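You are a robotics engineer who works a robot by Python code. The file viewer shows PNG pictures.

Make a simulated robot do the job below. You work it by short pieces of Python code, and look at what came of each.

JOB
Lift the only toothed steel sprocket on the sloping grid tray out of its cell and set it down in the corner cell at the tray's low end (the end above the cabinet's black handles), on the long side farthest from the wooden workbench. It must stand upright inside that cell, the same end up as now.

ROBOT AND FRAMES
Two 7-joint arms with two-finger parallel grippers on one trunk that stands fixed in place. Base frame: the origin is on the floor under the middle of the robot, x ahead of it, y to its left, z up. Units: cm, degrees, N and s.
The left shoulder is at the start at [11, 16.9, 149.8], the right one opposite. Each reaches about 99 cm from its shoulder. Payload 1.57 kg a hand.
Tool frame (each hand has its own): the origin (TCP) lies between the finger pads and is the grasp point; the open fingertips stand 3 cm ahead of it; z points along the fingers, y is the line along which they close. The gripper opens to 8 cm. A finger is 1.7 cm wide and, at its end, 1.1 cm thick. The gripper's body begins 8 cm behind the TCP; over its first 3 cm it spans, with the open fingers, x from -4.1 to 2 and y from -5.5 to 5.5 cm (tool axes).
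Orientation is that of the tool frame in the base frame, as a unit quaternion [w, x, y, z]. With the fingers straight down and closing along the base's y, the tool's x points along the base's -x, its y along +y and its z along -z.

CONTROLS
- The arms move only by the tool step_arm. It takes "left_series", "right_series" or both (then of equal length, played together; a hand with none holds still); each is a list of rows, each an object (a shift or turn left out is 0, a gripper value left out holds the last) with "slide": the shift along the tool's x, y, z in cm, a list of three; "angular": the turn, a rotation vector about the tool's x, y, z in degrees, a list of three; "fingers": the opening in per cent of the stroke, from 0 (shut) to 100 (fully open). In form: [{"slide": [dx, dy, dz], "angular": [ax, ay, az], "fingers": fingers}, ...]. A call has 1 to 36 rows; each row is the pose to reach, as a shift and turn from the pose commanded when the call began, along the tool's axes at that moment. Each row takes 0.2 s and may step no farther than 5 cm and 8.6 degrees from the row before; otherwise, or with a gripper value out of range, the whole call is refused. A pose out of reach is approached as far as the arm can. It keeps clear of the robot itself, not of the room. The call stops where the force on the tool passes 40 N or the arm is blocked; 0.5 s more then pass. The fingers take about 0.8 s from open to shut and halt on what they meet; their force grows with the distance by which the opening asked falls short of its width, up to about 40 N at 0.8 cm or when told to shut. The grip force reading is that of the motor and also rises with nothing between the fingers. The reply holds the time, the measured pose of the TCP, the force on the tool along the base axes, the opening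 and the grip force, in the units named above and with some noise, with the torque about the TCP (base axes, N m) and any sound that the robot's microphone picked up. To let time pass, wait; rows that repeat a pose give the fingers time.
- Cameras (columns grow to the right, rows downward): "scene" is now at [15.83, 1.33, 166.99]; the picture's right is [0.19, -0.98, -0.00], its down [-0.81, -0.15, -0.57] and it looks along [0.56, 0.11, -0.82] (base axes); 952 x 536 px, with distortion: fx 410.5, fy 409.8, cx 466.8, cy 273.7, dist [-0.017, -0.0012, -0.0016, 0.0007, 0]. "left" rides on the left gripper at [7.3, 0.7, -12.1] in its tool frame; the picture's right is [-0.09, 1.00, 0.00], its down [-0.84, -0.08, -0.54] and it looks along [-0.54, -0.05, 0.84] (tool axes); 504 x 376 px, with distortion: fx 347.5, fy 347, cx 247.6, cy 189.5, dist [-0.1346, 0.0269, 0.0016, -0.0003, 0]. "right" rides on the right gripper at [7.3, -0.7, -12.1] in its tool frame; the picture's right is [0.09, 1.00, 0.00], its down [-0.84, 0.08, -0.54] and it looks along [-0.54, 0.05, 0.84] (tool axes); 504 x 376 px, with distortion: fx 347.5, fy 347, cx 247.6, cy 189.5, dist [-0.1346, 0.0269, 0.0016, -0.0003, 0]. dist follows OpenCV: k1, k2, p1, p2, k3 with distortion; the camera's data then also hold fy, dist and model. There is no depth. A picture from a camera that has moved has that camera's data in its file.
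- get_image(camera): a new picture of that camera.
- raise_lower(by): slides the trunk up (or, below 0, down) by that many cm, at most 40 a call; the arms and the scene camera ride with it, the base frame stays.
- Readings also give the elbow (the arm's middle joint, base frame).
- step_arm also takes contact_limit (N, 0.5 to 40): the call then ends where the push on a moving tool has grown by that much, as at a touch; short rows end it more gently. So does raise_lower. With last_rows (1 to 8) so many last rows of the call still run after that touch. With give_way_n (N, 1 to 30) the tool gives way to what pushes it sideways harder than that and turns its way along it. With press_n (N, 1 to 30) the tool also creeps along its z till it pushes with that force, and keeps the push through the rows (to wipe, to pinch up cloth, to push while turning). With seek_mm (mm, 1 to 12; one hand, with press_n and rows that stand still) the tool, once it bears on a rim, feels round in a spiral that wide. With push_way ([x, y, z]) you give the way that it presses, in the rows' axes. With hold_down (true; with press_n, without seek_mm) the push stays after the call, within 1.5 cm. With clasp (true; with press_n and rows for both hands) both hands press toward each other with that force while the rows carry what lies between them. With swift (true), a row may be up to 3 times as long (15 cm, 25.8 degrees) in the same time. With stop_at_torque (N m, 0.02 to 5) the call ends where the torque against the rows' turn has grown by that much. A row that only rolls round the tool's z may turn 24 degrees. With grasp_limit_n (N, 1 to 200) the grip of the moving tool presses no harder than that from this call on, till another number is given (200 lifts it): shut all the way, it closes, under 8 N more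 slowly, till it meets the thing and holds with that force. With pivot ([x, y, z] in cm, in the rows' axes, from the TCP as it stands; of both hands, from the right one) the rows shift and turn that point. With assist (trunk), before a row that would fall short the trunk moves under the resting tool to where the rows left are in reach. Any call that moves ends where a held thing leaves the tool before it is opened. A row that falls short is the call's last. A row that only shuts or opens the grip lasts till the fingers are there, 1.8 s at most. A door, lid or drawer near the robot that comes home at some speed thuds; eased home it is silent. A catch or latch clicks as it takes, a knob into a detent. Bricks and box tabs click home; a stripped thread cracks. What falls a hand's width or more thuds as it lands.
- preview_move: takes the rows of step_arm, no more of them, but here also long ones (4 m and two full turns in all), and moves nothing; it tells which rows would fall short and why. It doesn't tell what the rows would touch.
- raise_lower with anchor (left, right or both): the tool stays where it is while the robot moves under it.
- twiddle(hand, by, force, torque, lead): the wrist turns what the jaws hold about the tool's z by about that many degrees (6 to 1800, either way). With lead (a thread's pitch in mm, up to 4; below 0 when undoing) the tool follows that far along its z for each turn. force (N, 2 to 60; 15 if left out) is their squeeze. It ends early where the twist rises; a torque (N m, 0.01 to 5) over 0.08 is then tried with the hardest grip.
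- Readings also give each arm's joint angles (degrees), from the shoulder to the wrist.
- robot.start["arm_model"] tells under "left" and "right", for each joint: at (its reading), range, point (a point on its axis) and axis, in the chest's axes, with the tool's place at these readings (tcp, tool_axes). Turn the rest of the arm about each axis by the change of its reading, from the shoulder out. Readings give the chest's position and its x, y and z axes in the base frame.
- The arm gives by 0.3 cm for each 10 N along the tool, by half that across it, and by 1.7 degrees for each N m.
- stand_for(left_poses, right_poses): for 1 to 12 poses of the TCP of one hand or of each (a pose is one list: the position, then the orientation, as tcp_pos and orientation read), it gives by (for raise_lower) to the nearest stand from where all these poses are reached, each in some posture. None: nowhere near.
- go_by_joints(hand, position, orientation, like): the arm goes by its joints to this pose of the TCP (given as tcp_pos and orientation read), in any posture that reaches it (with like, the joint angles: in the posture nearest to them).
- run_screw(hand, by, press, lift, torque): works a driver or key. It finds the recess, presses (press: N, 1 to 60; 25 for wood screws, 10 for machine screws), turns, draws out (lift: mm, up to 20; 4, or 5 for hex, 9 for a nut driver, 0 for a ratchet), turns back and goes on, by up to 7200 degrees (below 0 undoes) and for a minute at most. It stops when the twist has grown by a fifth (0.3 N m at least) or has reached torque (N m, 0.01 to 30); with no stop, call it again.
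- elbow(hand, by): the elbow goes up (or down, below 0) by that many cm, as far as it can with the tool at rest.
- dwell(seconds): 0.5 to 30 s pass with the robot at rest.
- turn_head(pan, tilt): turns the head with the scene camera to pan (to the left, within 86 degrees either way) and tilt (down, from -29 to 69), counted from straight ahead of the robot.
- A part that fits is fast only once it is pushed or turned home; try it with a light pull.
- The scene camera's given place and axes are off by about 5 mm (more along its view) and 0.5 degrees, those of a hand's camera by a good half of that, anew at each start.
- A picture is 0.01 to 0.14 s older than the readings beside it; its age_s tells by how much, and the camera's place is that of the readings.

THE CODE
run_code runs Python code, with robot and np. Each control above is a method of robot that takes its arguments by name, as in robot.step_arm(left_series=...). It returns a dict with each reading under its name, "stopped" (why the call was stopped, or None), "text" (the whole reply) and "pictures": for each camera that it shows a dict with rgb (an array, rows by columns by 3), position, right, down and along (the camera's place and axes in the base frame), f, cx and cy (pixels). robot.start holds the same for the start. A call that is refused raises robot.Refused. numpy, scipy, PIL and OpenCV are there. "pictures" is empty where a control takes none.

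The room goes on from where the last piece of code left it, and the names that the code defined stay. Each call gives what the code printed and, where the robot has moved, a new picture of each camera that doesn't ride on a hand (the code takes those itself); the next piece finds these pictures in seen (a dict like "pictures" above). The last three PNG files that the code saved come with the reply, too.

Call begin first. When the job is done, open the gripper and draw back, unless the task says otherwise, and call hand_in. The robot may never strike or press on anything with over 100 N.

Request:
begin()

```text
The code runs in /workdir/runs/start0.
clock: 0.0
left_tcp_pos: [67.35, 23.14, 124.5]
left_orientation: [0.0, 0.0, 1.0, 0.0]
left_force: [0.9, -0.1, 0.1]
left_torque: [0.03, 0.01, -0.01]
left_finger_gap: 7.99
left_grip_force: 0.0
left_joint angles: [43.9, 36.4, -23.5, 4.2, 16.1, -39.7, 9.5]
left_elbow: [47.73, 26.39, 146.2]
right_tcp_pos: [63.17, -32.78, 123.33]
right_orientation: [0.0, 0.0, 1.0, 0.0]
right_force: [-0.2, -0.6, -0.6]
right_torque: [0.01, -0.04, -0.01]
right_finger_gap: 7.98
right_grip_force: 0.0
right_joint angles: [64.7, 36.4, -29.6, 5.1, 18.9, -39.6, 2.4]
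right_elbow: [43.74, -33.79, 145.36]
trunk travel left (down, up): [-81.2, 7.8]
chest position: [0.39, -0.04, 141.25]
chest axes: [[1.0, 0.0, -0.0033], [0.0, 1.0, 0.0003], [0.0033, -0.0003, 1.0]]
head pan, tilt: [10.8, 55.1]
at 0 s; pictures: scene
```

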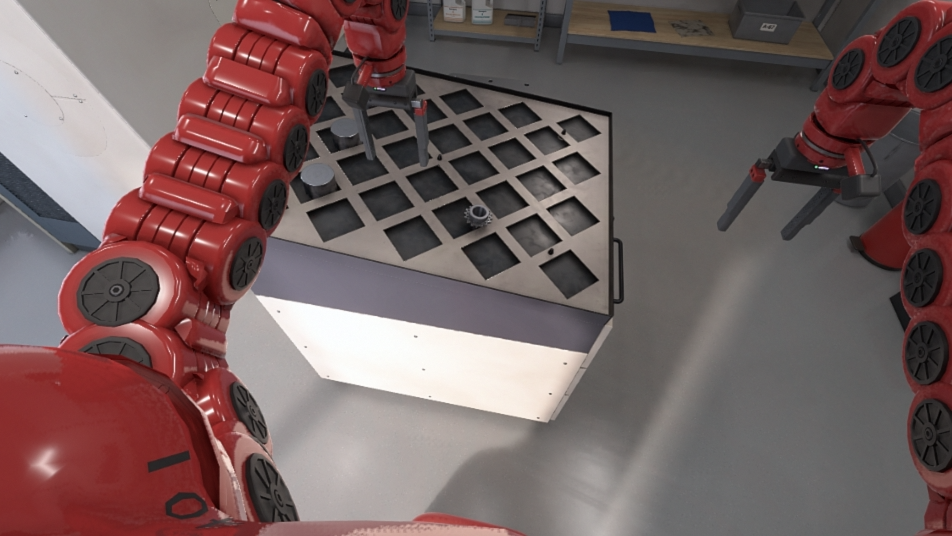

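```python
from PIL import Image
import cv2
print(robot.start.keys())
print(robot.start['arm_model'])
def save(p,name,scale=1,crop=None):
    im=Image.fromarray(p['rgb'])
    if crop: im=im.crop(crop)
    if scale!=1: im=im.resize((int(im.width*scale),int(im.height*scale)),Image.LANCZOS)
    im.save(name)
s=robot.get_image(camera='scene')['pictures']['scene']
print({k:v for k,v in s.items() if k!='rgb'})
S0=s
save(s,'s.png',3,(260,40,660,340))
l=robot.get_image(camera='left')['pictures']['left']; L0=l
print({k:v for k,v in l.items() if k!='rgb'})
save(l,'l.png',2)
r=robot.get_image(camera='right')['pictures']['right']
save(r,'r.png',2)
```

```text
dict_keys(['stopped', 'text', 'clock', 'left_tcp_pos', 'left_orientation', 'left_force', 'left_torque', 'left_finger_gap', 'left_grip_force', 'left_joint angles', 'left_elbow', 'right_tcp_pos', 'right_orientation', 'right_force', 'right_torque', 'right_finger_gap', 'right_grip_force', 'right_joint angles', 'right_elbow', 'trunk travel left (down, up)', 'chest position', 'chest axes', 'head pan, tilt', 'pictures', 'arm_model'])
{'left': {'at': [43.92, 36.44, -23.5, 4.19, 16.1, -39.7, 9.45], 'range': [[-141.0, 141.0], [-24.0, 37.0], [-36.0, 36.0], [-17.0, 37.0], [-164.0, 164.0], [-39.0, 39.0], [-172.0, 172.0]], 'point': [[10.5, 16.98, 8.59], [16.98, 23.16, -6.22], [26.06, 28.74, -2.54], [47.59, 26.33, 5.05], [52.54, 25.51, 7.88], [66.47, 23.19, 5.12], [66.5, 23.19, -0.88]], 'axis': [[-0.0033, 0.0003, 1.0], [2.0809, -2.1609, 0.0075], [-0.4831, -0.4587, 1.8858], [-0.0925, -3.8801, -0.9674], [-0.8594, 0.1429, -0.4909], [-0.4916, -2.9594, -0.0008], [-0.0054, 0.0006, 1.0]], 'slides': [False, False, False, False, False, False, False], 'tcp': [66.59, 23.18, -16.38], 'tool_axes': [[-1.0, -0.0003, -0.0054], [-0.0003, 1.0, -0.0006], [0.0054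, -0.0006, -1.0]]}, 'right': {'at': [64.67, 36.4, -29.58, 5.06, 18.86, -39.62, 2.43], 'range': [[-141.0, 141.0], [-24.0, 37.0], [-36.0, 36.0], [-17.0, 37.0], [-164.0, 164.0], [-39.0, 39.0], [-172.0, 172.0]], 'point': [[10.5, -16.9, 8.6], [14.37, -24.96, -6.23], [21.27, -32.93, -2.66], [43.16, -33.63, 4.11], [48.18, -33.42, 6.91], [62.3, -32.82, 4.12], [62.33, -32.82, -1.88]], 'axis': [[0.0033, -0.0003, -1.0], [-2.7116, -1.2835, -0.0086], [0.2878, -0.5953, -1.8875], [-0.4702, -3.8083, 1.1294], [0.8722, 0.037, 0.4878], [0.1267, -2.9973, 0.0006], [0.0058, 0.0, -1.0]], 'slides': [False, False, False, False, False, False, False], 'tcp': [62.42, -32.82, -17.38], 'tool_axes': [[-1.0, 0.0002, -0.0058], [0.0002, 1.0, 0.0001], [0.0058, 0.0, -1.0]]}}
{'position': array([ 15.83,   1.33, 166.99]), 'right': array([ 1.868e-01, -9.824e-01, -9.000e-04]), 'down': array([-0.8075, -0.153 , -0.5697]), 'along': array([ 0.5595,  0.1071, -0.8219]), 'f': 410.5, 'cx': 466.8, 'cy': 273.7, 'fy': 409.8, 'dist': array([-0.017 , -0.0012, -0.0016,  0.0007,  0.    ]), 'model': 'radial', 'age_s': 0.052}
{'position': array([ 60.  ,  23.76, 136.66]), 'right': array([0.0911, 0.9959, 0.0011]), 'down': array([ 0.837 , -0.0771,  0.5417]), 'along': array([ 0.5395, -0.0484, -0.8406]), 'f': 347.5, 'cx': 247.6, 'cy': 189.5, 'fy': 347.0, 'dist': array([-0.1346,  0.0269,  0.0016, -0.0003,  0.    ]), 'model': 'radial', 'age_s': 0.041}
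at 0 s; pictures: s.png, l.png, r.png
```

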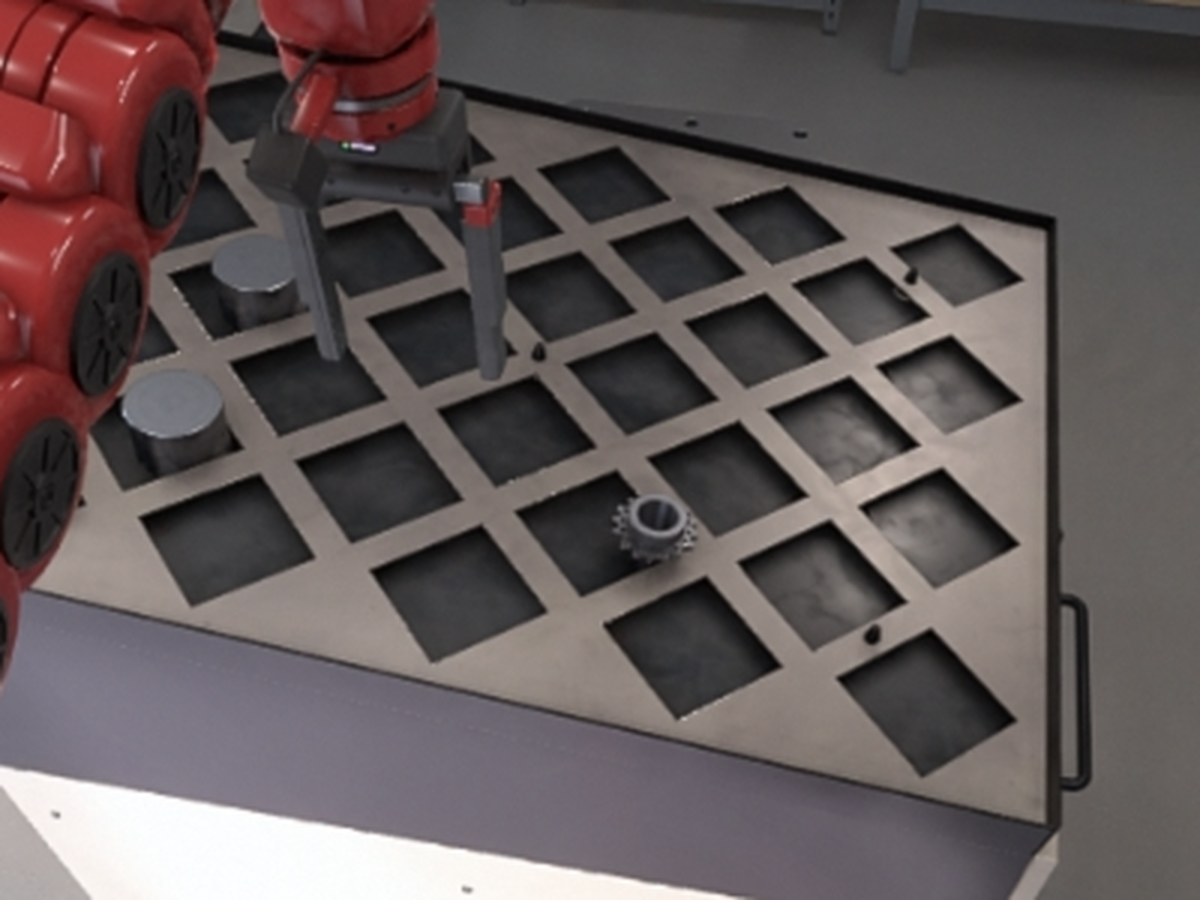

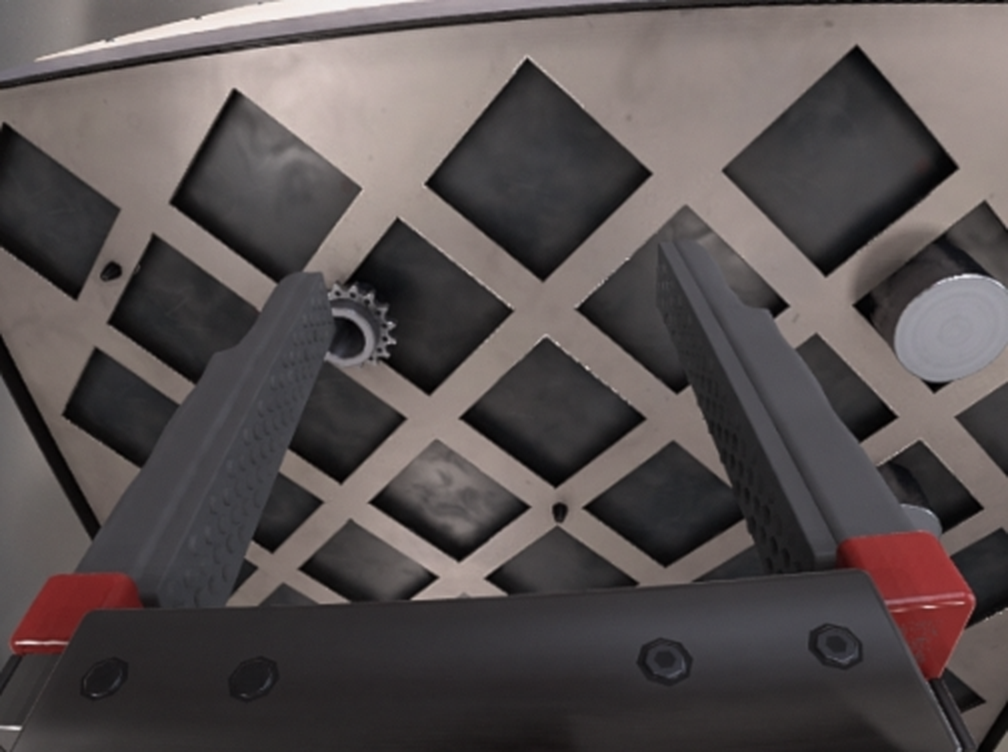

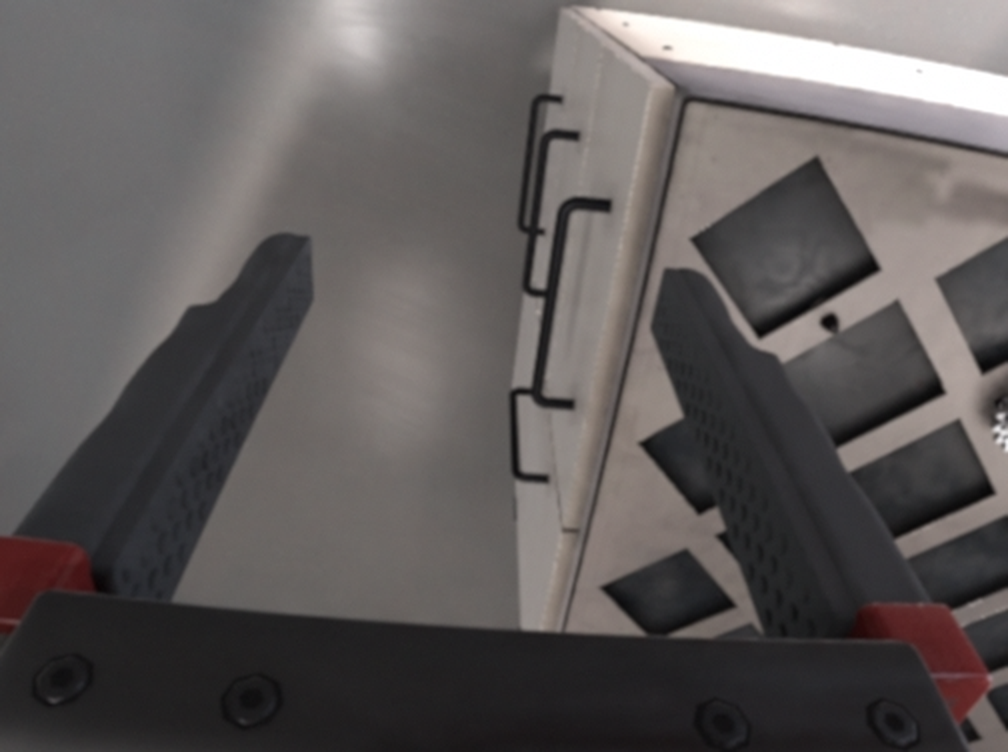

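```python
R0=r
ims=[]
for pan,tilt in [(0,20),(60,25),(-60,25)]:
    robot.turn_head(pan=pan,tilt=tilt)
    p=robot.get_image(camera='scene')['pictures']['scene']
    save(p,f'h{pan}.png')
o=robot.turn_head(pan=10.8,tilt=55)
print(o['text'])
```

```text
clock: 7.3
left_tcp_pos: [67.37, 23.13, 124.49]
left_orientation: [0.0, 0.0, 1.0, 0.0]
left_force: [-0.3, 0.6, -0.1]
left_torque: [0.0, 0.0, -0.02]
left_finger_gap: 7.99
left_grip_force: 0.1
left_joint angles: [43.7, 36.5, -23.4, 4.1, 16.2, -39.6, 9.4]
left_elbow: [48.25, 26.46, 146.09]
right_tcp_pos: [63.17, -32.79, 123.3]
right_orientation: [-0.001, 0.0, 1.0, 0.001]
right_force: [-0.2, 0.1, 0.4]
right_torque: [0.0, 0.02, -0.04]
right_finger_gap: 7.98
right_grip_force: 0.0
right_joint angles: [64.6, 36.4, -29.5, 5.0, 18.9, -39.6, 2.4]
right_elbow: [44.0, -33.87, 145.56]
trunk travel left (down, up): [-81.2, 7.8]
chest position: [0.39, -0.04, 141.25]
chest axes: [[1.0, 0.0, -0.0033], [0.0, 1.0, 0.0003], [0.0033, -0.0003, 1.0]]
head pan, tilt: [10.8, 55.0]
at 7 s; pictures: scene, h0.png, h60.png, h-60.png
```

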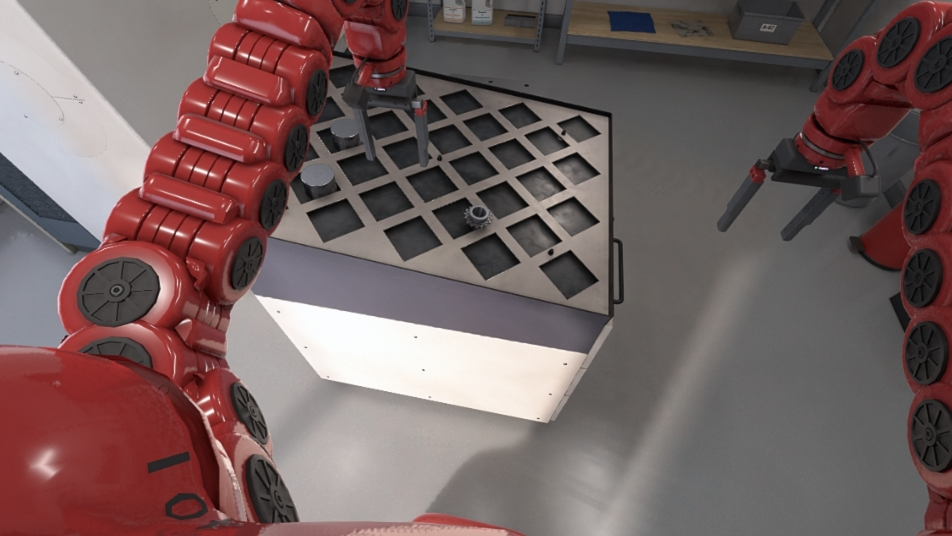

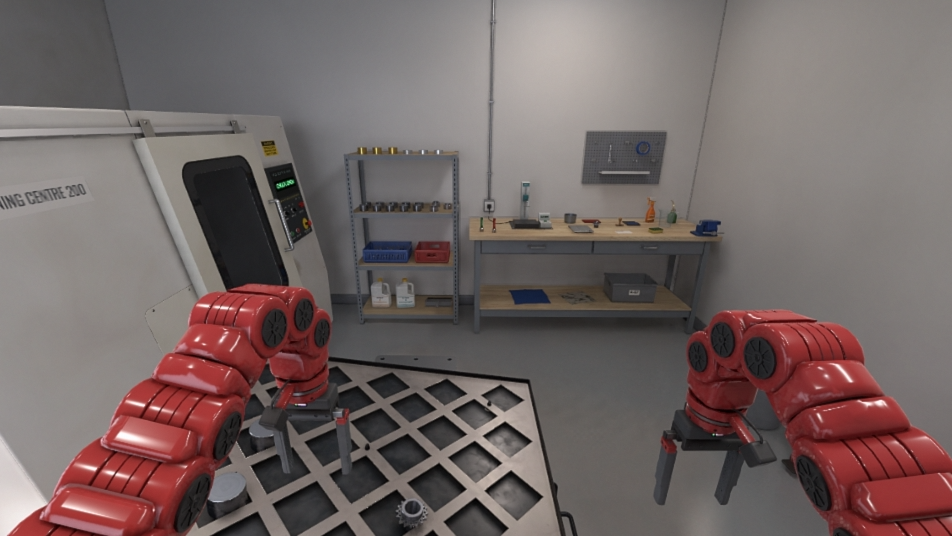

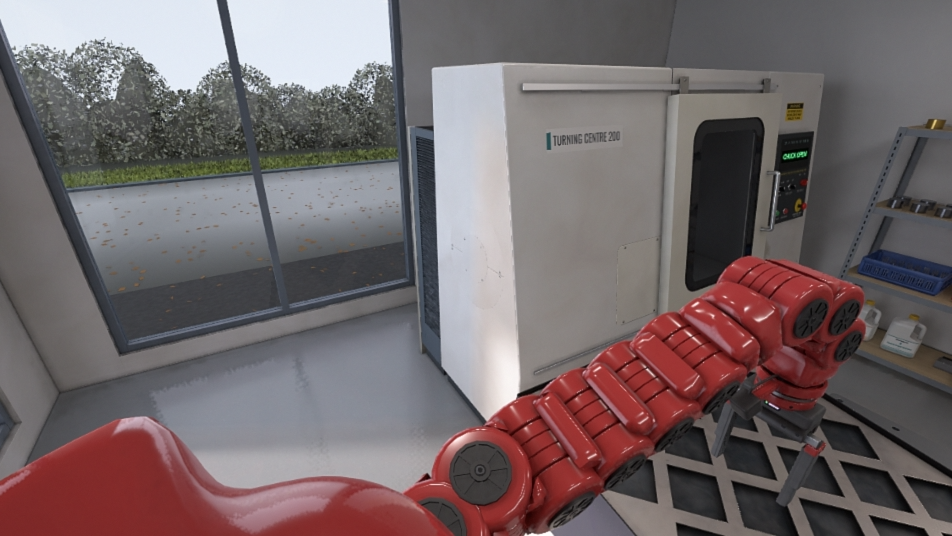

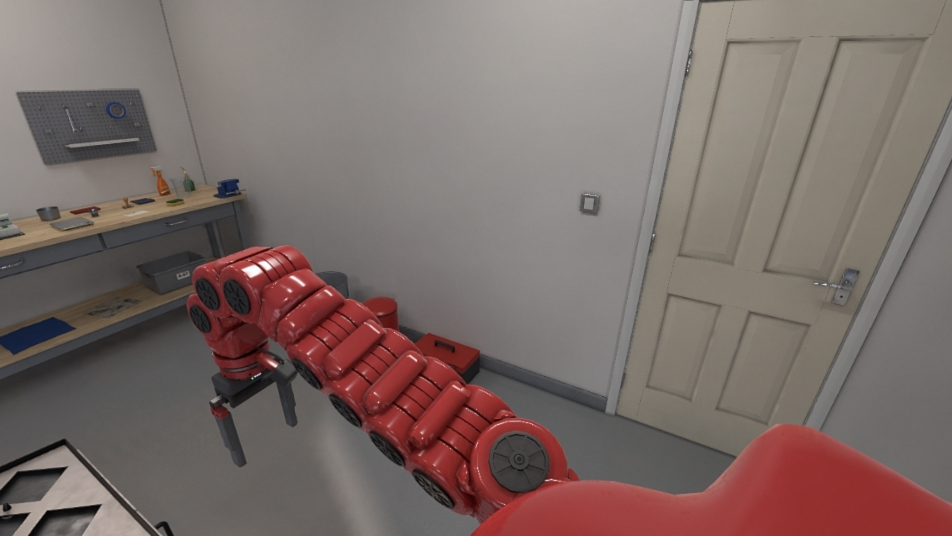

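```python
from scipy.spatial.transform import Rotation as Rot
def Kof(p): return np.array([[p['f'],0,p['cx']],[0,p['fy'],p['cy']],[0,0,1.]])
def Rof(p): return np.stack([p['right'],p['down'],p['along']],1)
def ray(p,uv):
    x=cv2.undistortPointsIter(np.array([[uv]],float),Kof(p),np.array(p['dist']),None,None,(3,50,1e-9))[0,0]
    d=Rof(p)@np.array([x[0],x[1],1]); return np.array(p['position'],float),d/np.linalg.norm(d)
def proj(p,P):
    P=np.atleast_2d(P).astype(float); c=(P-p['position'])@Rof(p)
    return cv2.projectPoints(c,np.zeros(3),np.zeros(3),Kof(p),np.array(p['dist']))[0][:,0]
def tri(obs):
    A=np.zeros((3,3));b=np.zeros(3);rs=[ray(p,uv) for p,uv in obs]
    for o,d in rs:
        M=np.eye(3)-np.outer(d,d);A+=M;b+=M@o
    X=np.linalg.solve(A,b)
    return X,[np.linalg.norm(np.cross(X-o,d)) for o,d in rs]
def sc(u,v): return (S0,((u+.5)/3-.5+260,(v+.5)/3-.5+40))
def h2(p,u,v): return (p,((u+.5)/2-.5,(v+.5)/2-.5))
pts={
'Cn':[sc(434,662),h2(L0,527,57)],'Cl':[sc(371,571),h2(L0,652,174)],'Cf':[sc(482,525),h2(L0,543,281)],'Cr':[sc(547,611),h2(L0,426,184)],
'Dn':[sc(192,606),h2(L0,857,45)],'Dl':[sc(139,518),h2(L0,958,167)],'Df':[sc(260,474),h2(L0,826,277)],'Dr':[sc(314,556),h2(L0,723,171)],
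'Bn':[sc(679,720),h2(L0,234,88)],'Bl':[sc(604,623),h2(L0,362,188)],'Br':[sc(781,667),h2(L0,171,203)],
'Sn':[sc(582,597),h2(L0,398,217)],'Sl':[sc(516,511),h2(L0,513,311)],'Sf':[sc(617,470),h2(L0,430,395)],
'Tn':[sc(923,777),h2(L0,5,123),h2(R0,818,156)],'Tl':[sc(838,678),h2(L0,120,210),h2(R0,880,269)],'Tf':[sc(931,628),h2(L0,77,299),h2(R0,759,338)],'Tr':[sc(1016,719),h2(R0,692,239)],
'top':[sc(657,514),h2(L0,345,337)]}
P={}
for k,o in pts.items():
    X,e=tri(o);P[k]=X;print(k,X.round(2),np.round(e,2))
Q=np.array([v for k,v in P.items() if k!='top'])
c=Q.mean(0);n=np.linalg.svd(Q-c)[2][2];n*=np.sign(n[2]);print(c,n,np.degrees(np.arccos(n[2])),((Q-c)@n).round(2),(P['top']-c)@n)
```

```text
Cn [65.43 24.87 95.36] [0.23 0.23]
Cl [72.61 31.82 95.77] [0.24 0.24]
Cf [79.65 24.99 94.69] [0.22 0.22]
Cr [72.62 18.13 93.97] [0.2 0.2]
Dn [65.37 42.58 97.94] [0.13 0.13]
Dl [72.1  49.31 98.84] [0.16 0.16]
Df [79.31 42.73 97.58] [0.22 0.22]
Dr [72.25 35.84 97.09] [0.12 0.12]
Bn [65.71  6.81 92.26] [0.25 0.25]
Bl [72.75 13.83 93.24] [0.31 0.31]
Br [ 7.276e+01 -5.000e-02  9.116e+01] [0.17 0.17]
Sn [74.81 15.91 93.48] [0.25 0.25]
Sl [81.94 22.81 94.28] [0.25 0.25]
Sf [89.34 15.94 92.84] [0.28 0.28]
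Tn [ 65.53 -11.12  90.09] [0.4  0.3  0.27]
Tl [72.63 -4.21 90.99] [0.36 0.26 0.22]
Tf [ 79.63 -11.14  89.92] [0.37 0.27 0.13]
Tr [ 72.23 -18.18  89.97] [0.03 0.03]
top [82.09 11.37 95.9 ] [0.3 0.3]
[73.70452252 16.71446233 93.85803587] [ 0.04020908 -0.13959704  0.98939168] 8.353060346067407 [ 0.01 -0.27 -0.1  -0.13  0.09  0.32  0.28  0.47 -0.52 -0.25 -0.37 -0.22
 -0.1  -0.27 -0.17  0.04  0.23  0.96] 3.1058155681554642
at 7 s; pictures: none, as the robot has not moved
```

```python
def q2R(q): return Rot.from_quat([q[1],q[2],q[3],q[0]])
def R2q(R):
    q=R.as_quat(); return [float(q[3]),float(q[0]),float(q[1]),float(q[2])]
last=o
def pose(h,o=None):
    o=o or last
    return np.array(o[h+'_tcp_pos'],float),q2R(o[h+'_orientation'])
def mkrows(h,pos,R=None,step=2.5,astep=5,fingers=None,hold=0):
    p0,R0_=pose(h); R=R0_ if R is None else R
    d=R0_.inv().apply(np.array(pos,float)-p0); rv=(R0_.inv()*R).as_rotvec(degrees=True)
    N=int(max(1,np.ceil(np.linalg.norm(d)/step),np.ceil(np.linalg.norm(rv)/astep)))
    rows=[]
    for i in list(range(1,N+1))+[N]*hold:
        r={'slide':(d*i/N).tolist(),'angular':(rv*i/N).tolist()}
        if fingers is not None: r['fingers']=fingers
        rows.append(r)
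    return rows
def brief(o,h):
    print('stopped:',o['stopped'],'|',{k[len(h)+1:]:v for k,v in o.items() if k.startswith(h+'_')})
def move(h,pos,R=None,step=2.5,astep=5,fingers=None,hold=0,**kw):
    global last
    last=robot.step_arm(**{h+'_series':mkrows(h,pos,R,step,astep,fingers,hold)},**kw)
    brief(last,h); return last
def prev(h,pos,R=None):
    print(robot.preview_move(**{h+'_series':mkrows(h,pos,R,4,8)})['text'])
def img(c): return robot.get_image(camera=c)['pictures'][c]
DOWN=q2R([0,0,1,0])
TILT=Rot.from_euler('x',8,degrees=True)*DOWN
print(TILT.as_matrix().round(3))
for h in ['left','right']:
    print(h,robot.stand_for(**{h+'_poses':[[82,11.4,95]+R2q(TILT),[82,10,108]+R2q(TILT),[72.5,-13,91]+R2q(TILT),[72.5,-14,104]+R2q(TILT)]})['text'])
prev('left',[82,10,112],TILT)
prev('left',[82,11.4,95],TILT)
prev('left',[72.5,-13,91],TILT)
```

```text
[[-1.     0.     0.   ]
 [ 0.     0.99   0.139]
 [ 0.     0.139 -0.99 ]]
left by: None
right by: None
Traceback (most recent call last):
  File "code4", line 32, in <module>
    prev('left',[82,10,112],TILT)
    ~~~~^^^^^^^^^^^^^^^^^^^^^^^^^
  File "code4", line 25, in prev
    print(robot.preview_move(**{h+'_series':mkrows(h,pos,R,4,8)})['text'])
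                                            ~~~~~~^^^^^^^^^^^^^
  File "code4", line 9, in mkrows
    p0,R0_=pose(h); R=R0_ if R is None else R
           ~~~~^^^
  File "code4", line 7, in pose
    return np.array(o[h+'_tcp_pos'],float),q2R(o[h+'_orientation'])
                    ~^^^^^^^^^^^^^^
TypeError: list indices must be integers or slices, not str
at 7 s; pictures: scene
```

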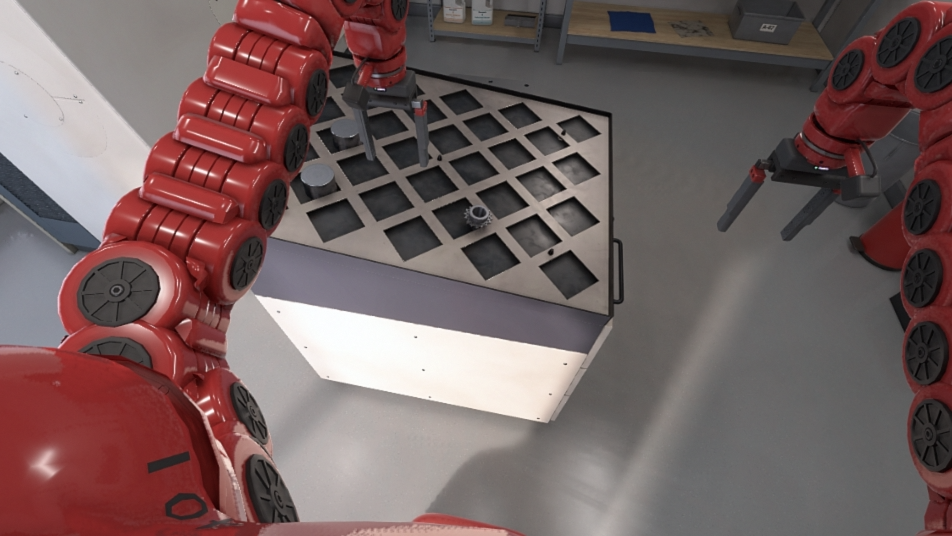

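```python
last=robot.dwell(seconds=0.5)
AM=robot.start['arm_model']
from scipy.optimize import least_squares
def fk(h,q,chest=None,links=False):
    m=AM[h];R=np.eye(3);t=np.zeros(3);L=[]
    for i in range(7):
        a=np.array(m['axis'][i]);p=np.array(m['point'][i])
        Ri=Rot.from_rotvec(a*np.radians(q[i]-m['at'][i])).as_matrix()
        L.append(R@p+t)
        t=R@(p-Ri@p)+t;R=R@Ri
    C=np.array(last['chest axes']).T; c=np.array(last['chest position'] if chest is None else chest)
    pos=C@(R@np.array(m['tcp'])+t)+c; Rt=C@R@np.array(m['tool_axes']).T
    if links: return pos,Rt,[C@l+c for l in L]
    return pos,Rt
print(fk('left',last['left_joint angles']))
for h in ['left','right']:
  for name,ps in [('pick',[82,11.4,95]),('pickup',[82,11.4,105]),('place',[72.5,-13,91]),('placeup',[72.5,-13,101])]:
    out=[]
    for rx,ry in [(0,0),(8,0),(8,-10),(8,-20),(8,-30)]:
        R=Rot.from_euler('x',rx,degrees=True)*Rot.from_euler('y',ry,degrees=True)*DOWN
        out.append(robot.stand_for(**{h+'_poses':[ps+R2q(R)]})['text'])
    print(h,name,out)
```

```text
(array([ 66.97917916,  23.03897418, 124.69124988]), array([[-1.00001200e+00,  4.42527532e-04,  3.99303212e-03],
       [ 4.42080823e-04,  9.99999486e-01, -1.17460719e-03],
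       [-3.99373222e-03, -1.17121480e-03, -1.00001159e+00]]))
left pick ['by: None', 'by: None', 'by: None', 'by: None', 'by: -30.0']
left pickup ['by: None', 'by: None', 'by: None', 'by: None', 'by: -20.0']
left place ['by: None', 'by: None', 'by: None', 'by: None', 'by: -30.0']
left placeup ['by: None', 'by: None', 'by: None', 'by: None', 'by: -20.0']
right pick ['by: None', 'by: None', 'by: None', 'by: None', 'by: None']
right pickup ['by: None', 'by: None', 'by: None', 'by: None', 'by: None']
right place ['by: -20.0', 'by: -20.0', 'by: -20.0', 'by: -10.0', 'by: -10.0']
right placeup ['by: -10.0', 'by: -10.0', 'by: -10.0', 'by: 0.0', 'by: 0.0']
at 8 s; pictures: scene
```

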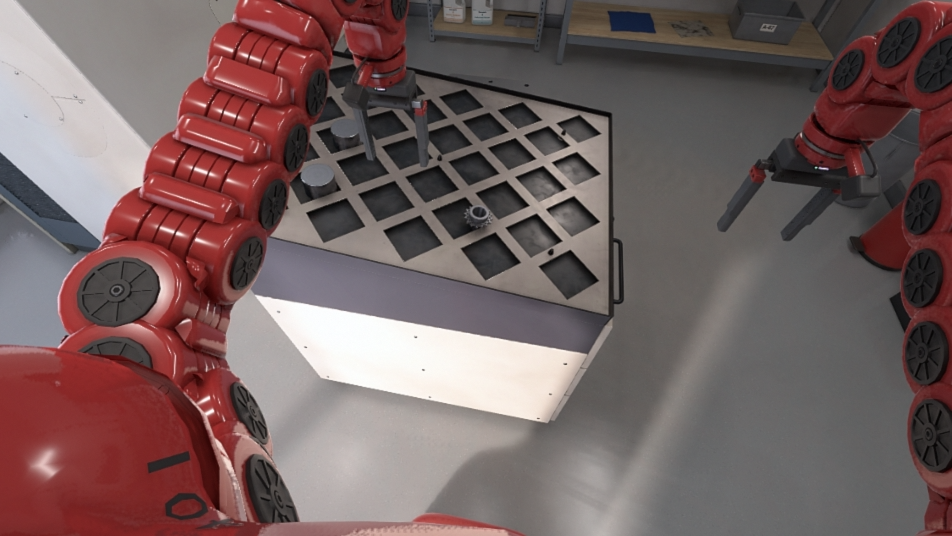

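```python
nT=np.array([0,-np.sin(np.radians(8)),np.cos(np.radians(8))])
def toolR(yaw,lean,n=None,flip=False):
    n=nT if n is None else n
    ax=np.cross([0,0,1],n);Rn=Rot.from_rotvec(ax/np.linalg.norm(ax)*np.arcsin(np.linalg.norm(ax)))
    R=Rn*Rot.from_euler('z',yaw,degrees=True)*Rot.from_euler('y',-lean,degrees=True)*DOWN
    return R*Rot.from_euler('z',180,degrees=True) if flip else R
def ik(h,pos,R,cz=None,q0=None,margin=0):
    rg=np.array(AM[h]['range']);lo=rg[:,0]+margin;hi=rg[:,1]-margin
    q0=np.clip(np.array(q0 if q0 is not None else last[h+'_joint angles']),lo+.1,hi-.1)
    Rm=R.as_matrix()
    def f(x):
        p,Rt=fk(h,x[:7],[0.39,-0.04,x[7] if cz is None else cz])
        return np.r_[p-pos,20*Rot.from_matrix(Rm.T@Rt).as_rotvec()]
    s=least_squares(f,np.r_[q0,120],bounds=(np.r_[lo,60],np.r_[hi,149]),max_nfev=60)
    return np.linalg.norm(s.fun),s.x
for name,ps in [('pick',[81,11.4,97]),('place',[71.5,-12,93])]:
  for yaw in [-45,-25,0,20]:
    for lean in [10,15,20,25,30]:
        e,x=ik('left',np.array(ps),toolR(yaw,lean))
        sf=robot.stand_for(left_poses=[ps+R2q(toolR(yaw,lean))])['text']
        print(name,yaw,lean,round(e,2),x.round(0),sf)
```

```text
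pick -45 10 3.82 [  2.  29.  -3.   8.  -2. -35. -41. 124.] by: None
pick -45 15 2.88 [  3.  29.  -3.   8.   2. -34. -42. 124.] by: None
pick -45 20 1.97 [  4.  29.  -3.   8.   5. -34. -42. 124.] by: None
pick -45 25 1.1 [  5.  29.  -2.   8.  10. -33. -43. 123.] by: None
pick -45 30 0.29 [  6.  29.  -2.   8.  14. -32. -45. 123.] by: -20.0
pick -25 10 3.39 [  1.  29.  -4.   8.  -5. -34. -21. 124.] by: None
pick -25 15 2.21 [  1.  29.  -4.   8.  -3. -34. -21. 124.] by: None
pick -25 20 1.04 [  2.  29.  -3.   8.  -1. -33. -22. 123.] by: None
pick -25 25 0.0 [  3.  30.  -3.   8.   1. -33. -22. 119.] by: -30.0
pick -25 30 0.0 [ 13.  34. -10.   5.   6. -31. -18. 112.] by: -20.0
pick 0 10 3.3 [ -1.  29.  -4.   8. -10. -34.   4. 124.] by: None
pick 0 15 2.06 [ -1.  29.  -4.   8. -11. -34.   4. 123.] by: None
pick 0 20 0.83 [ -1.  29.  -4.   8. -11. -33.   5. 123.] by: -20.0
pick 0 25 0.0 [  0.  32.  -5.   5. -11. -31.   6. 117.] by: -30.0
pick 0 30 0.0 [ 14.  34. -15.   6. -10. -32.  12. 111.] by: -20.0
pick 20 10 3.59 [ -2.  29.  -5.   8. -14. -34.  25. 123.] by: None
pick 20 15 2.51 [ -3.  29.  -5.   8. -16. -34.  25. 123.] by: None
pick 20 20 1.45 [ -3.  29.  -5.   8. -19. -33.  26. 123.] by: None
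pick 20 25 0.43 [ -4.  29.  -5.   8. -22. -32.  26. 122.] by: -20.0
pick 20 30 0.0 [ -1.  33.  -8.   6. -23. -33.  27. 113.] by: -30.0
place -45 10 1.9 [-20.  29.  -4.   8.  -5. -36. -20. 120.] by: None
place -45 15 0.7 [-20.  29.  -4.   8.  -3. -36. -20. 120.] by: None
place -45 20 0.0 [-21.  32.  -2.   4.   0. -32. -21. 116.] by: -30.0
place -45 25 0.0 [  5.  29. -21.   8.  -5. -33. -11. 119.] by: -20.0
place -45 30 0.0 [ 11.  32. -24.   6.   2. -31.  -8. 114.] by: -20.0
place -25 10 1.79 [-21.  29.  -4.   8.  -9. -36.   0. 120.] by: None
place -25 15 0.53 [-22.  29.  -4.   8.  -9. -35.   0. 120.] by: -20.0
place -25 20 0.0 [-15.  31.  -9.  10.  -9. -39.   2. 111.] by: -30.0
place -25 25 0.0 [  2.  32. -21.   5.  -9. -32.  13. 116.] by: -20.0
place -25 30 0.0 [  4.  36. -21.   4.  -1. -31.  13. 108.] by: -20.0
place 0 10 2.12 [-23.  29.  -5.   8. -13. -36.  25. 120.] by: None
place 0 15 1.04 [-24.  29.  -5.   8. -16. -36.  26. 120.] by: None
place 0 20 0.0 [-24.  29.  -5.   7. -18. -34.  27. 118.] by: -30.0
place 0 25 0.0 [-10.  32. -16.   6. -19. -35.  33. 111.] by: -30.0
place 0 30 0.49 [-12.  36. -15.  -1. -16. -28.  40. 110.] by: -20.0
place 20 10 2.7 [-24.  29.  -5.   8. -16. -37.  45. 120.] by: None
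place 20 15 1.93 [-25.  29.  -5.   8. -20. -36.  46. 119.] by: None
place 20 20 1.19 [-26.  29.  -6.   8. -25. -35.  47. 119.] by: None
place 20 25 0.5 [-28.  29.  -6.   7. -29. -35.  48. 118.] by: -20.0
place 20 30 0.0 [-29.  27.  -6.   8. -34. -33.  50. 122.] by: -30.0
at 8 s; pictures: scene
```

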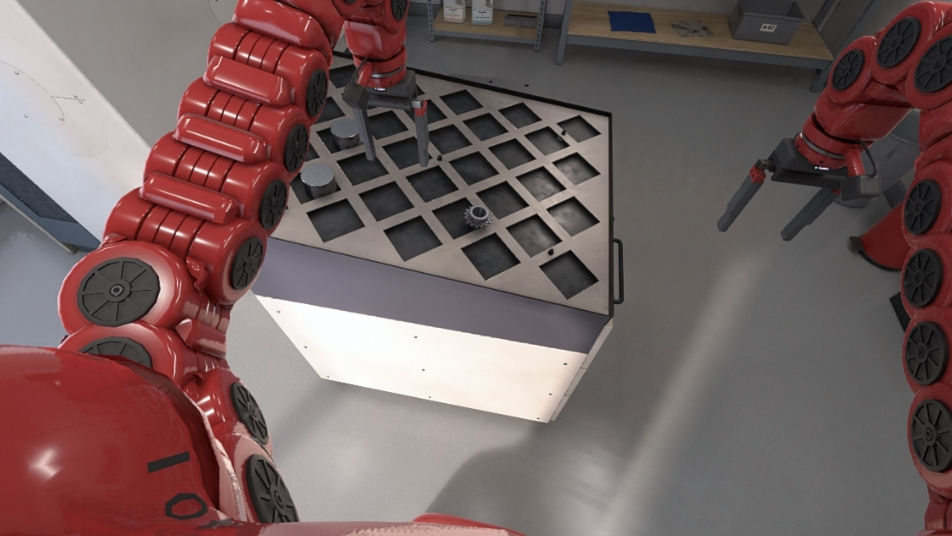

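```python
Rg=toolR(0,25)
prev('left',[74,12,130],Rg)
move('left',[74,12,130],Rg)
```

```text
every row is in reach
stopped: None | {'tcp_pos': [73.92, 12.07, 129.94], 'orientation': [0.217, 0.016, 0.974, 0.068], 'force': [-0.2, 0.1, -0.3], 'torque': [-0.01, -0.01, -0.02], 'finger_gap': 7.99, 'grip_force': 0.0, 'joint angles': [37.3, 36.3, -29.1, 8.1, -0.2, -37.1, 20.4], 'elbow': [47.15, 17.1, 144.38]}
at 10 s; pictures: scene
```

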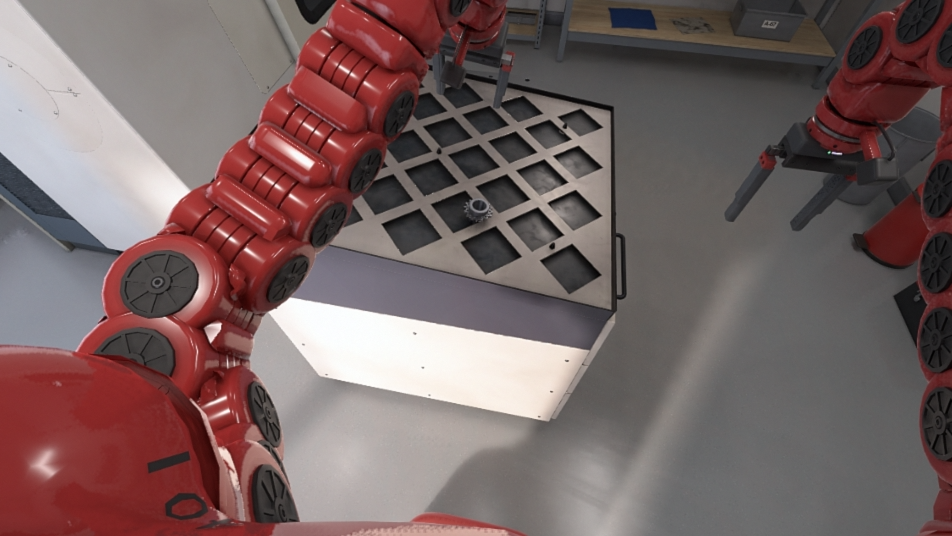

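```python
print(last['chest position'],last['right_tcp_pos'])
last=robot.raise_lower(by=-20)
print(last['text'])
L1=img('left');S1=img('scene');R1=img('right')
save(L1,'l.png',2);save(R1,'r.png',2)
```

```text
[0.37, -0.08, 139.08] [63.16, -32.83, 123.3]
clock: 13.3
left_tcp_pos: [73.87, 12.08, 110.15]
left_orientation: [0.217, 0.016, 0.974, 0.068]
left_force: [-0.5, 1.1, 0.6]
left_torque: [0.0, -0.02, -0.03]
left_finger_gap: 7.99
left_grip_force: 0.0
left_joint angles: [38.5, 34.5, -30.7, 8.8, -5.4, -37.1, 19.8]
left_elbow: [46.74, 17.27, 124.63]
right_tcp_pos: [63.21, -32.98, 103.59]
right_orientation: [-0.001, 0.0, 1.0, 0.001]
right_force: [-0.1, 0.3, 0.4]
right_torque: [0.0, 0.0, -0.01]
right_finger_gap: 7.98
right_grip_force: 0.0
right_joint angles: [64.4, 36.5, -29.4, 4.9, 19.2, -39.5, 2.4]
right_elbow: [43.85, -33.44, 125.23]
trunk travel left (down, up): [-61.2, 27.8]
chest position: [0.5, -0.21, 121.25]
chest axes: [[1.0, 0.0, -0.0031], [0.0, 1.0, 0.0005], [0.0031, -0.0005, 1.0]]
head pan, tilt: [10.8, 55.0]
at 13 s; pictures: scene, l.png, r.png
```

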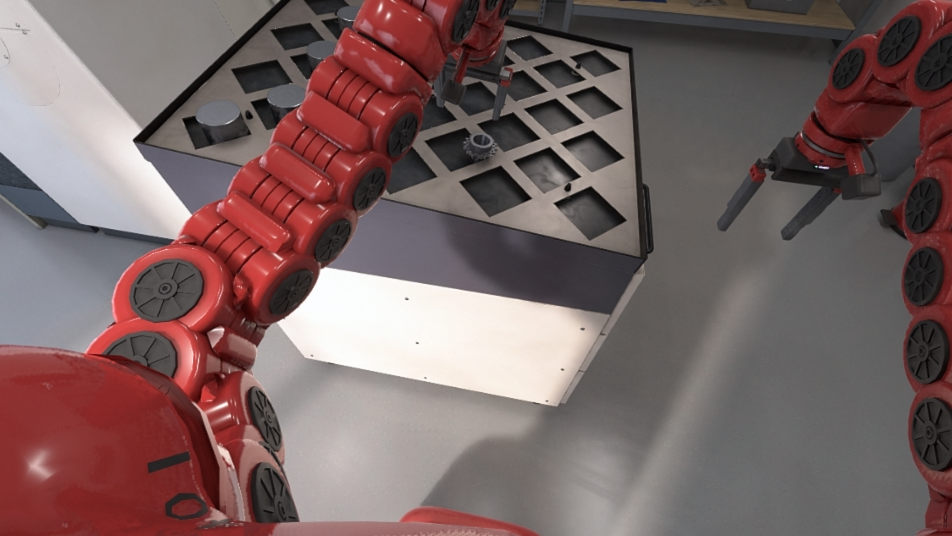

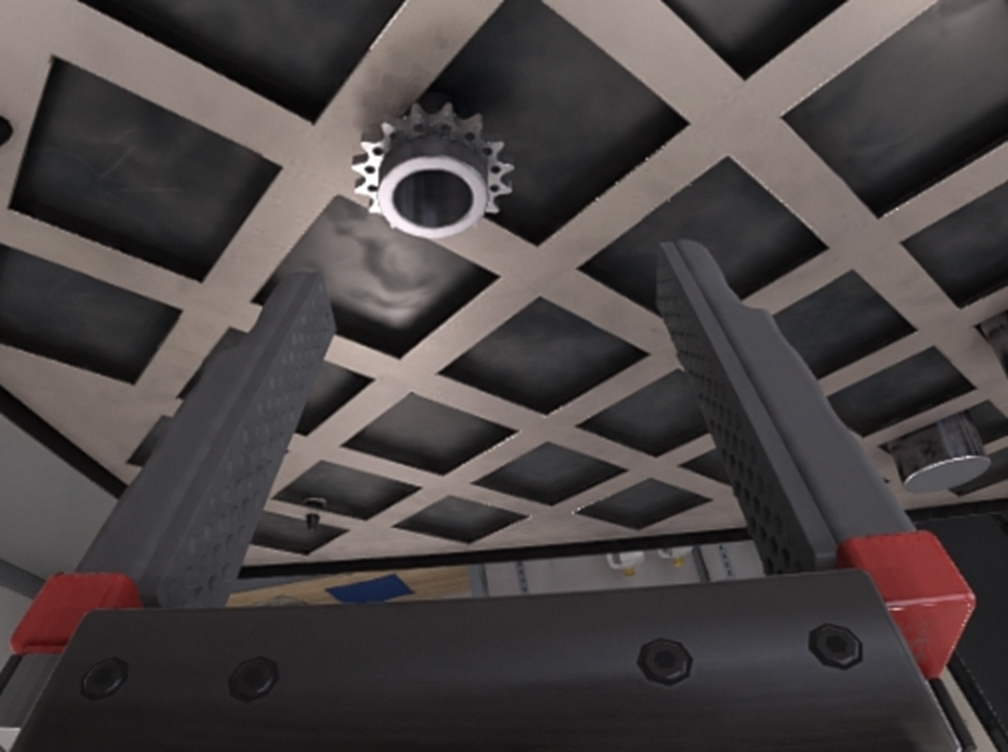

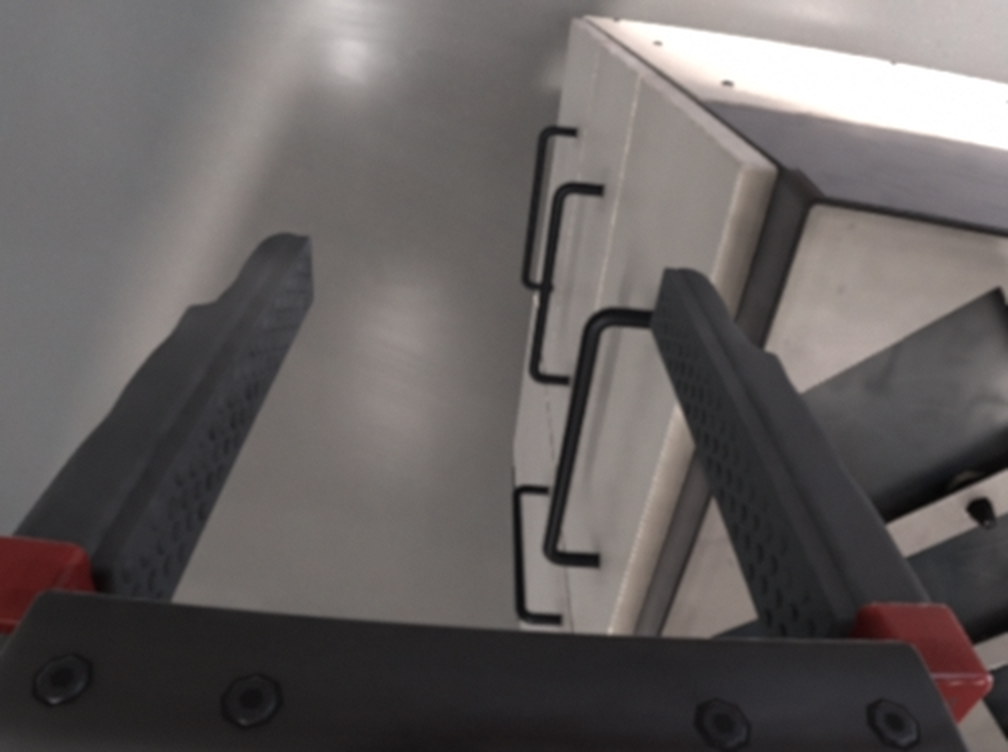

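```python
save(L1,'a.png',8,(160,30,280,130))
save(S1,'b.png',10,(440,110,530,190))
move('left',[72,11,103],Rg)
L2=img('left');save(L2,'l.png',2)
```

```text
stopped: None | {'tcp_pos': [71.87, 11.0, 102.83], 'orientation': [0.216, 0.014, 0.974, 0.069], 'force': [-0.9, -0.4, -0.6], 'torque': [-0.05, -0.03, -0.01], 'finger_gap': 7.99, 'grip_force': 0.1, 'joint angles': [36.2, 25.3, -36.8, 13.2, -37.8, -38.3, 9.7], 'elbow': [44.55, 12.67, 115.58]}
at 14 s; pictures: scene, a.png, b.png, l.png
```

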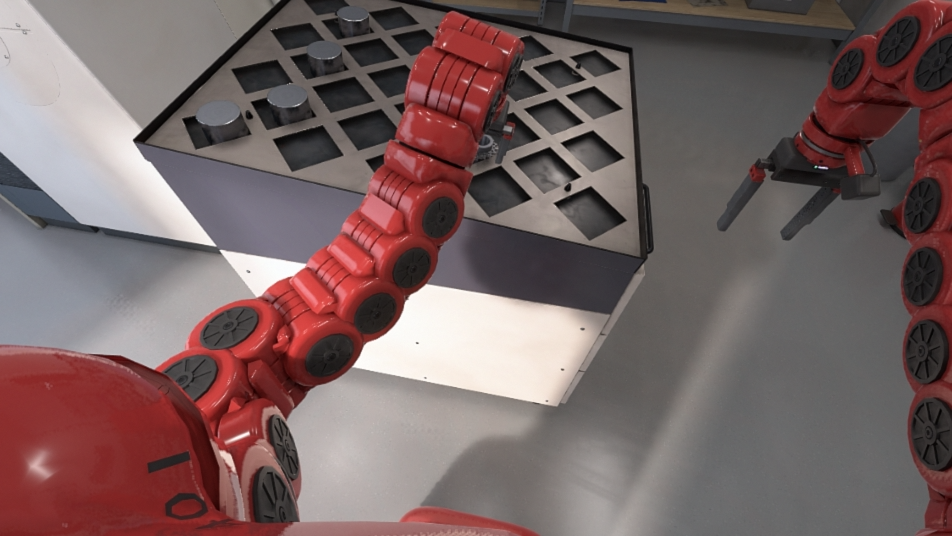

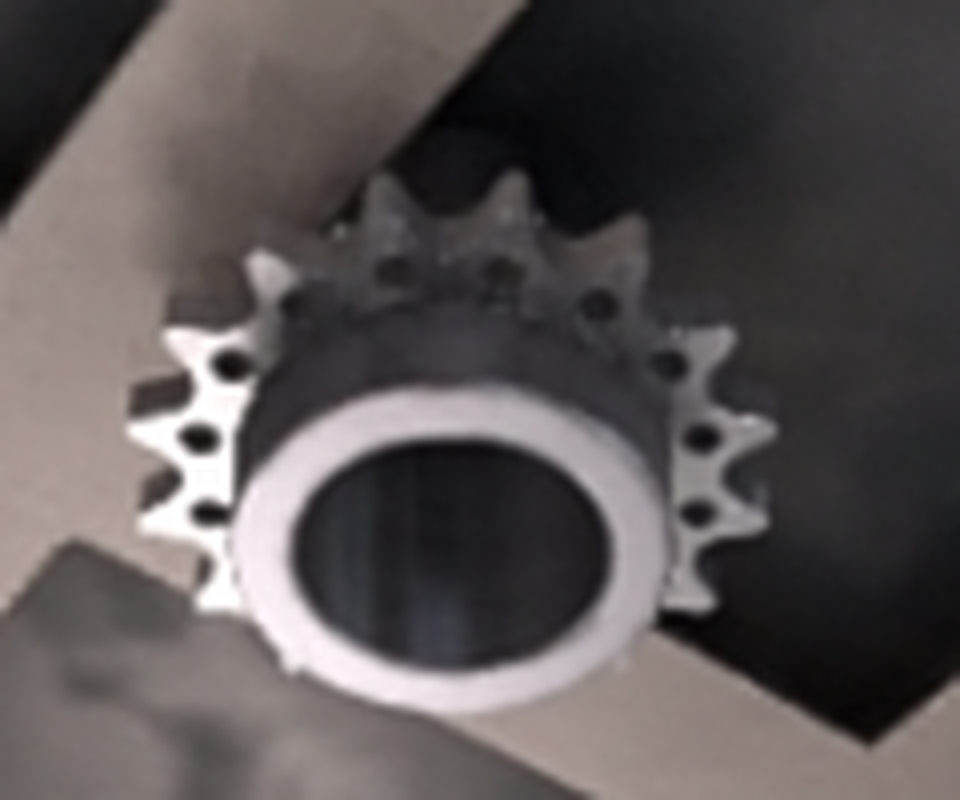

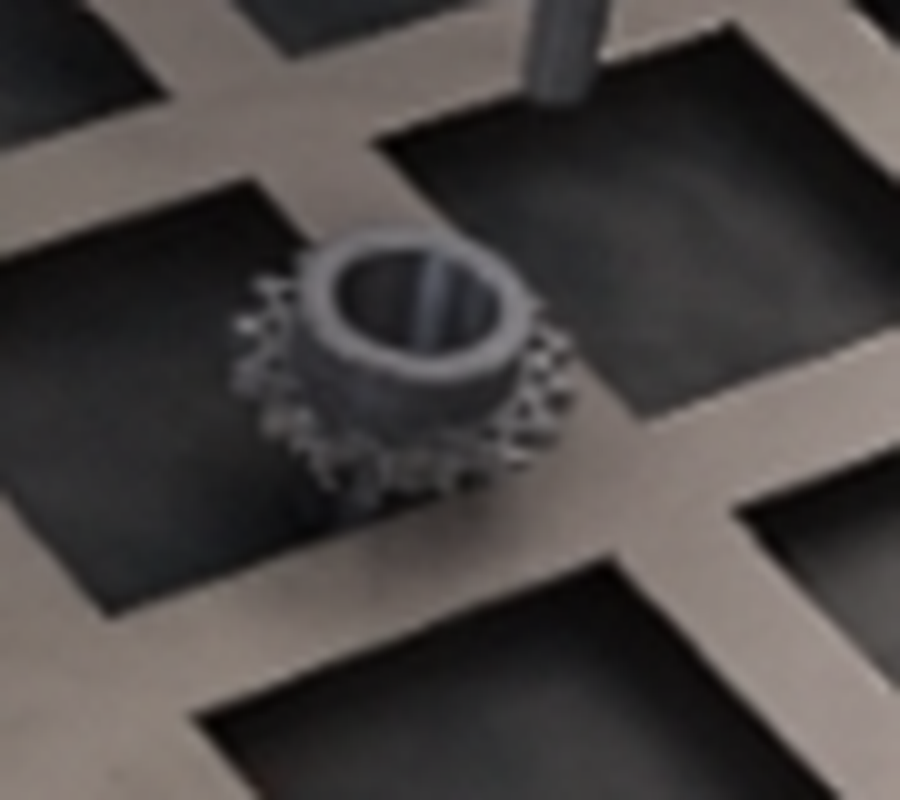

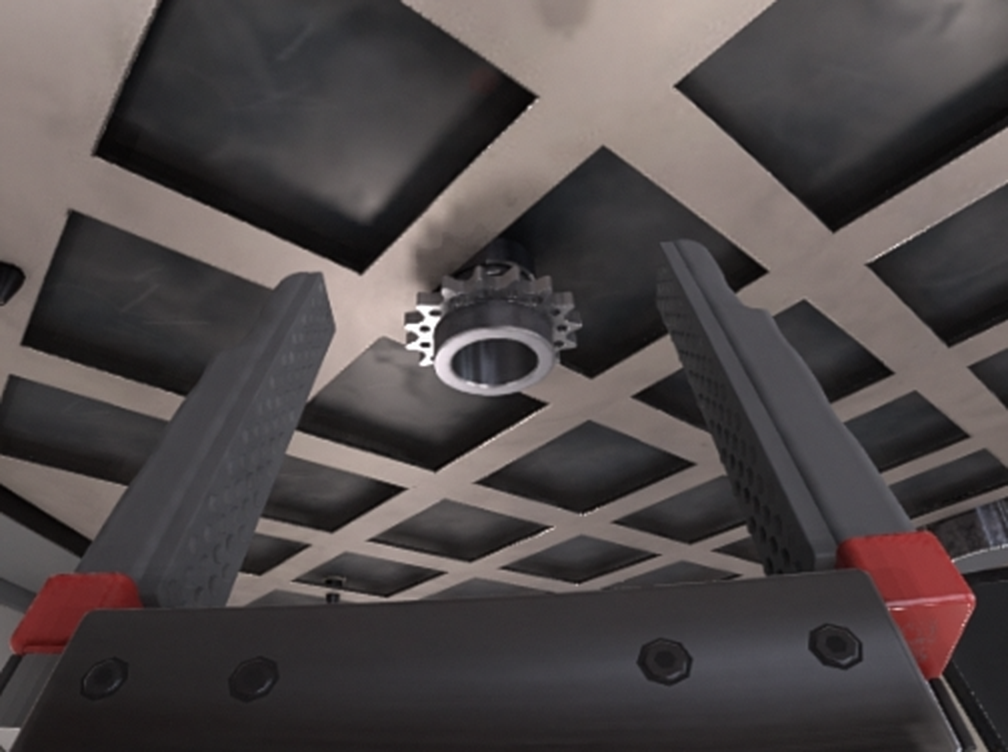

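```python
def savez(p,name,scale,crop,gamma=1,flip=False):
    a=(255*(p['rgb']/255.)**gamma).astype(np.uint8)
    im=Image.fromarray(a).crop(crop);im=im.resize((im.width*scale,im.height*scale),Image.BICUBIC)
    if flip: im=im.rotate(180)
    im.save(name)
savez(L2,'a.png',8,(190,100,310,210),0.6)
savez(L1,'b.png',8,(160,30,280,130),0.6)
pts={'Sn':[h2(L0,398,217),h2(L2,603,146)],
'Sl':[h2(L0,513,311),h2(L1,690,124),h2(L2,768,272)],
'Sf':[h2(L0,430,395),h2(L1,538,246),h2(L2,592,379)],
'Cf':[h2(L0,543,281),h2(L1,745,80),h2(L2,835,233)],
'Cr':[h2(L0,426,184),h2(L2,675,86)],
'Bl':[h2(L0,362,188),h2(L2,539,97)],
'Br':[h2(L0,171,203),h2(L2,93,155)],
'Bf':[h2(L1,314,124),h2(L2,361,274)],
'Er':[h2(L0,576,307),h2(L1,780,118),h2(L2,866,264)],
'Fn':[h2(L0,547,336),h2(L1,728,156),h2(L2,805,299)],
'Fr':[h2(L0,461,417),h2(L1,578,269)],
'Gn':[h2(L0,154,233),h2(L1,51,55),h2(L2,69,209)],
'Gr':[h2(L0,108,323),h2(L1,8,208),h2(L2,21,344)],
'top':[h2(L1,433,197),h2(L2,495,361)]}
P2={}
for k,ob in pts.items():
    X,e=tri(ob);P2[k]=X;print(k,X.round(2),np.round(e,2))
Q=np.array([v for k,v in P2.items() if k!='top'])
c=Q.mean(0);n=np.linalg.svd(Q-c)[2][2];n*=np.sign(n[2]);print(c,n,np.degrees(np.arccos(n[2])),((Q-c)@n).round(2),(P2['top']-c)@n)
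```

```text
Sn [74.59 16.1  93.81] [0.1 0.1]
Sl [81.56 22.98 94.73] [0.04 0.   0.04]
Sf [88.46 16.2  93.86] [0.12 0.04 0.08]
Cf [79.46 25.07 95.  ] [0.12 0.07 0.08]
Cr [72.61 18.2  93.95] [0.13 0.13]
Bl [72.48 14.11 93.69] [0.09 0.09]
Br [72.3   0.61 92.35] [0.1 0.1]
Bf [79.61  7.17 92.71] [0.01 0.01]
Er [81.56 27.12 95.15] [0.19 0.13 0.09]
Fn [83.64 25.13 94.9 ] [0.09 0.06 0.06]
Fr [90.59 18.31 94.  ] [0.09 0.09]
Gn [74.43 -1.63 91.86] [0.13 0.12 0.01]
Gr [81.4  -8.36 90.92] [0.05 0.09 0.04]
top [81.44 11.48 96.56] [0.02 0.02]
[79.4378193  13.92432646 93.61093625] [ 0.00705874 -0.11563191  0.99326705] 6.652490156380096 [-0.08  0.08  0.05  0.09 -0.21  0.01  0.24 -0.11  0.02  0.01 -0.04  0.03
 -0.08] 3.2294674043828153
at 14 s; pictures: a.png, b.png
```

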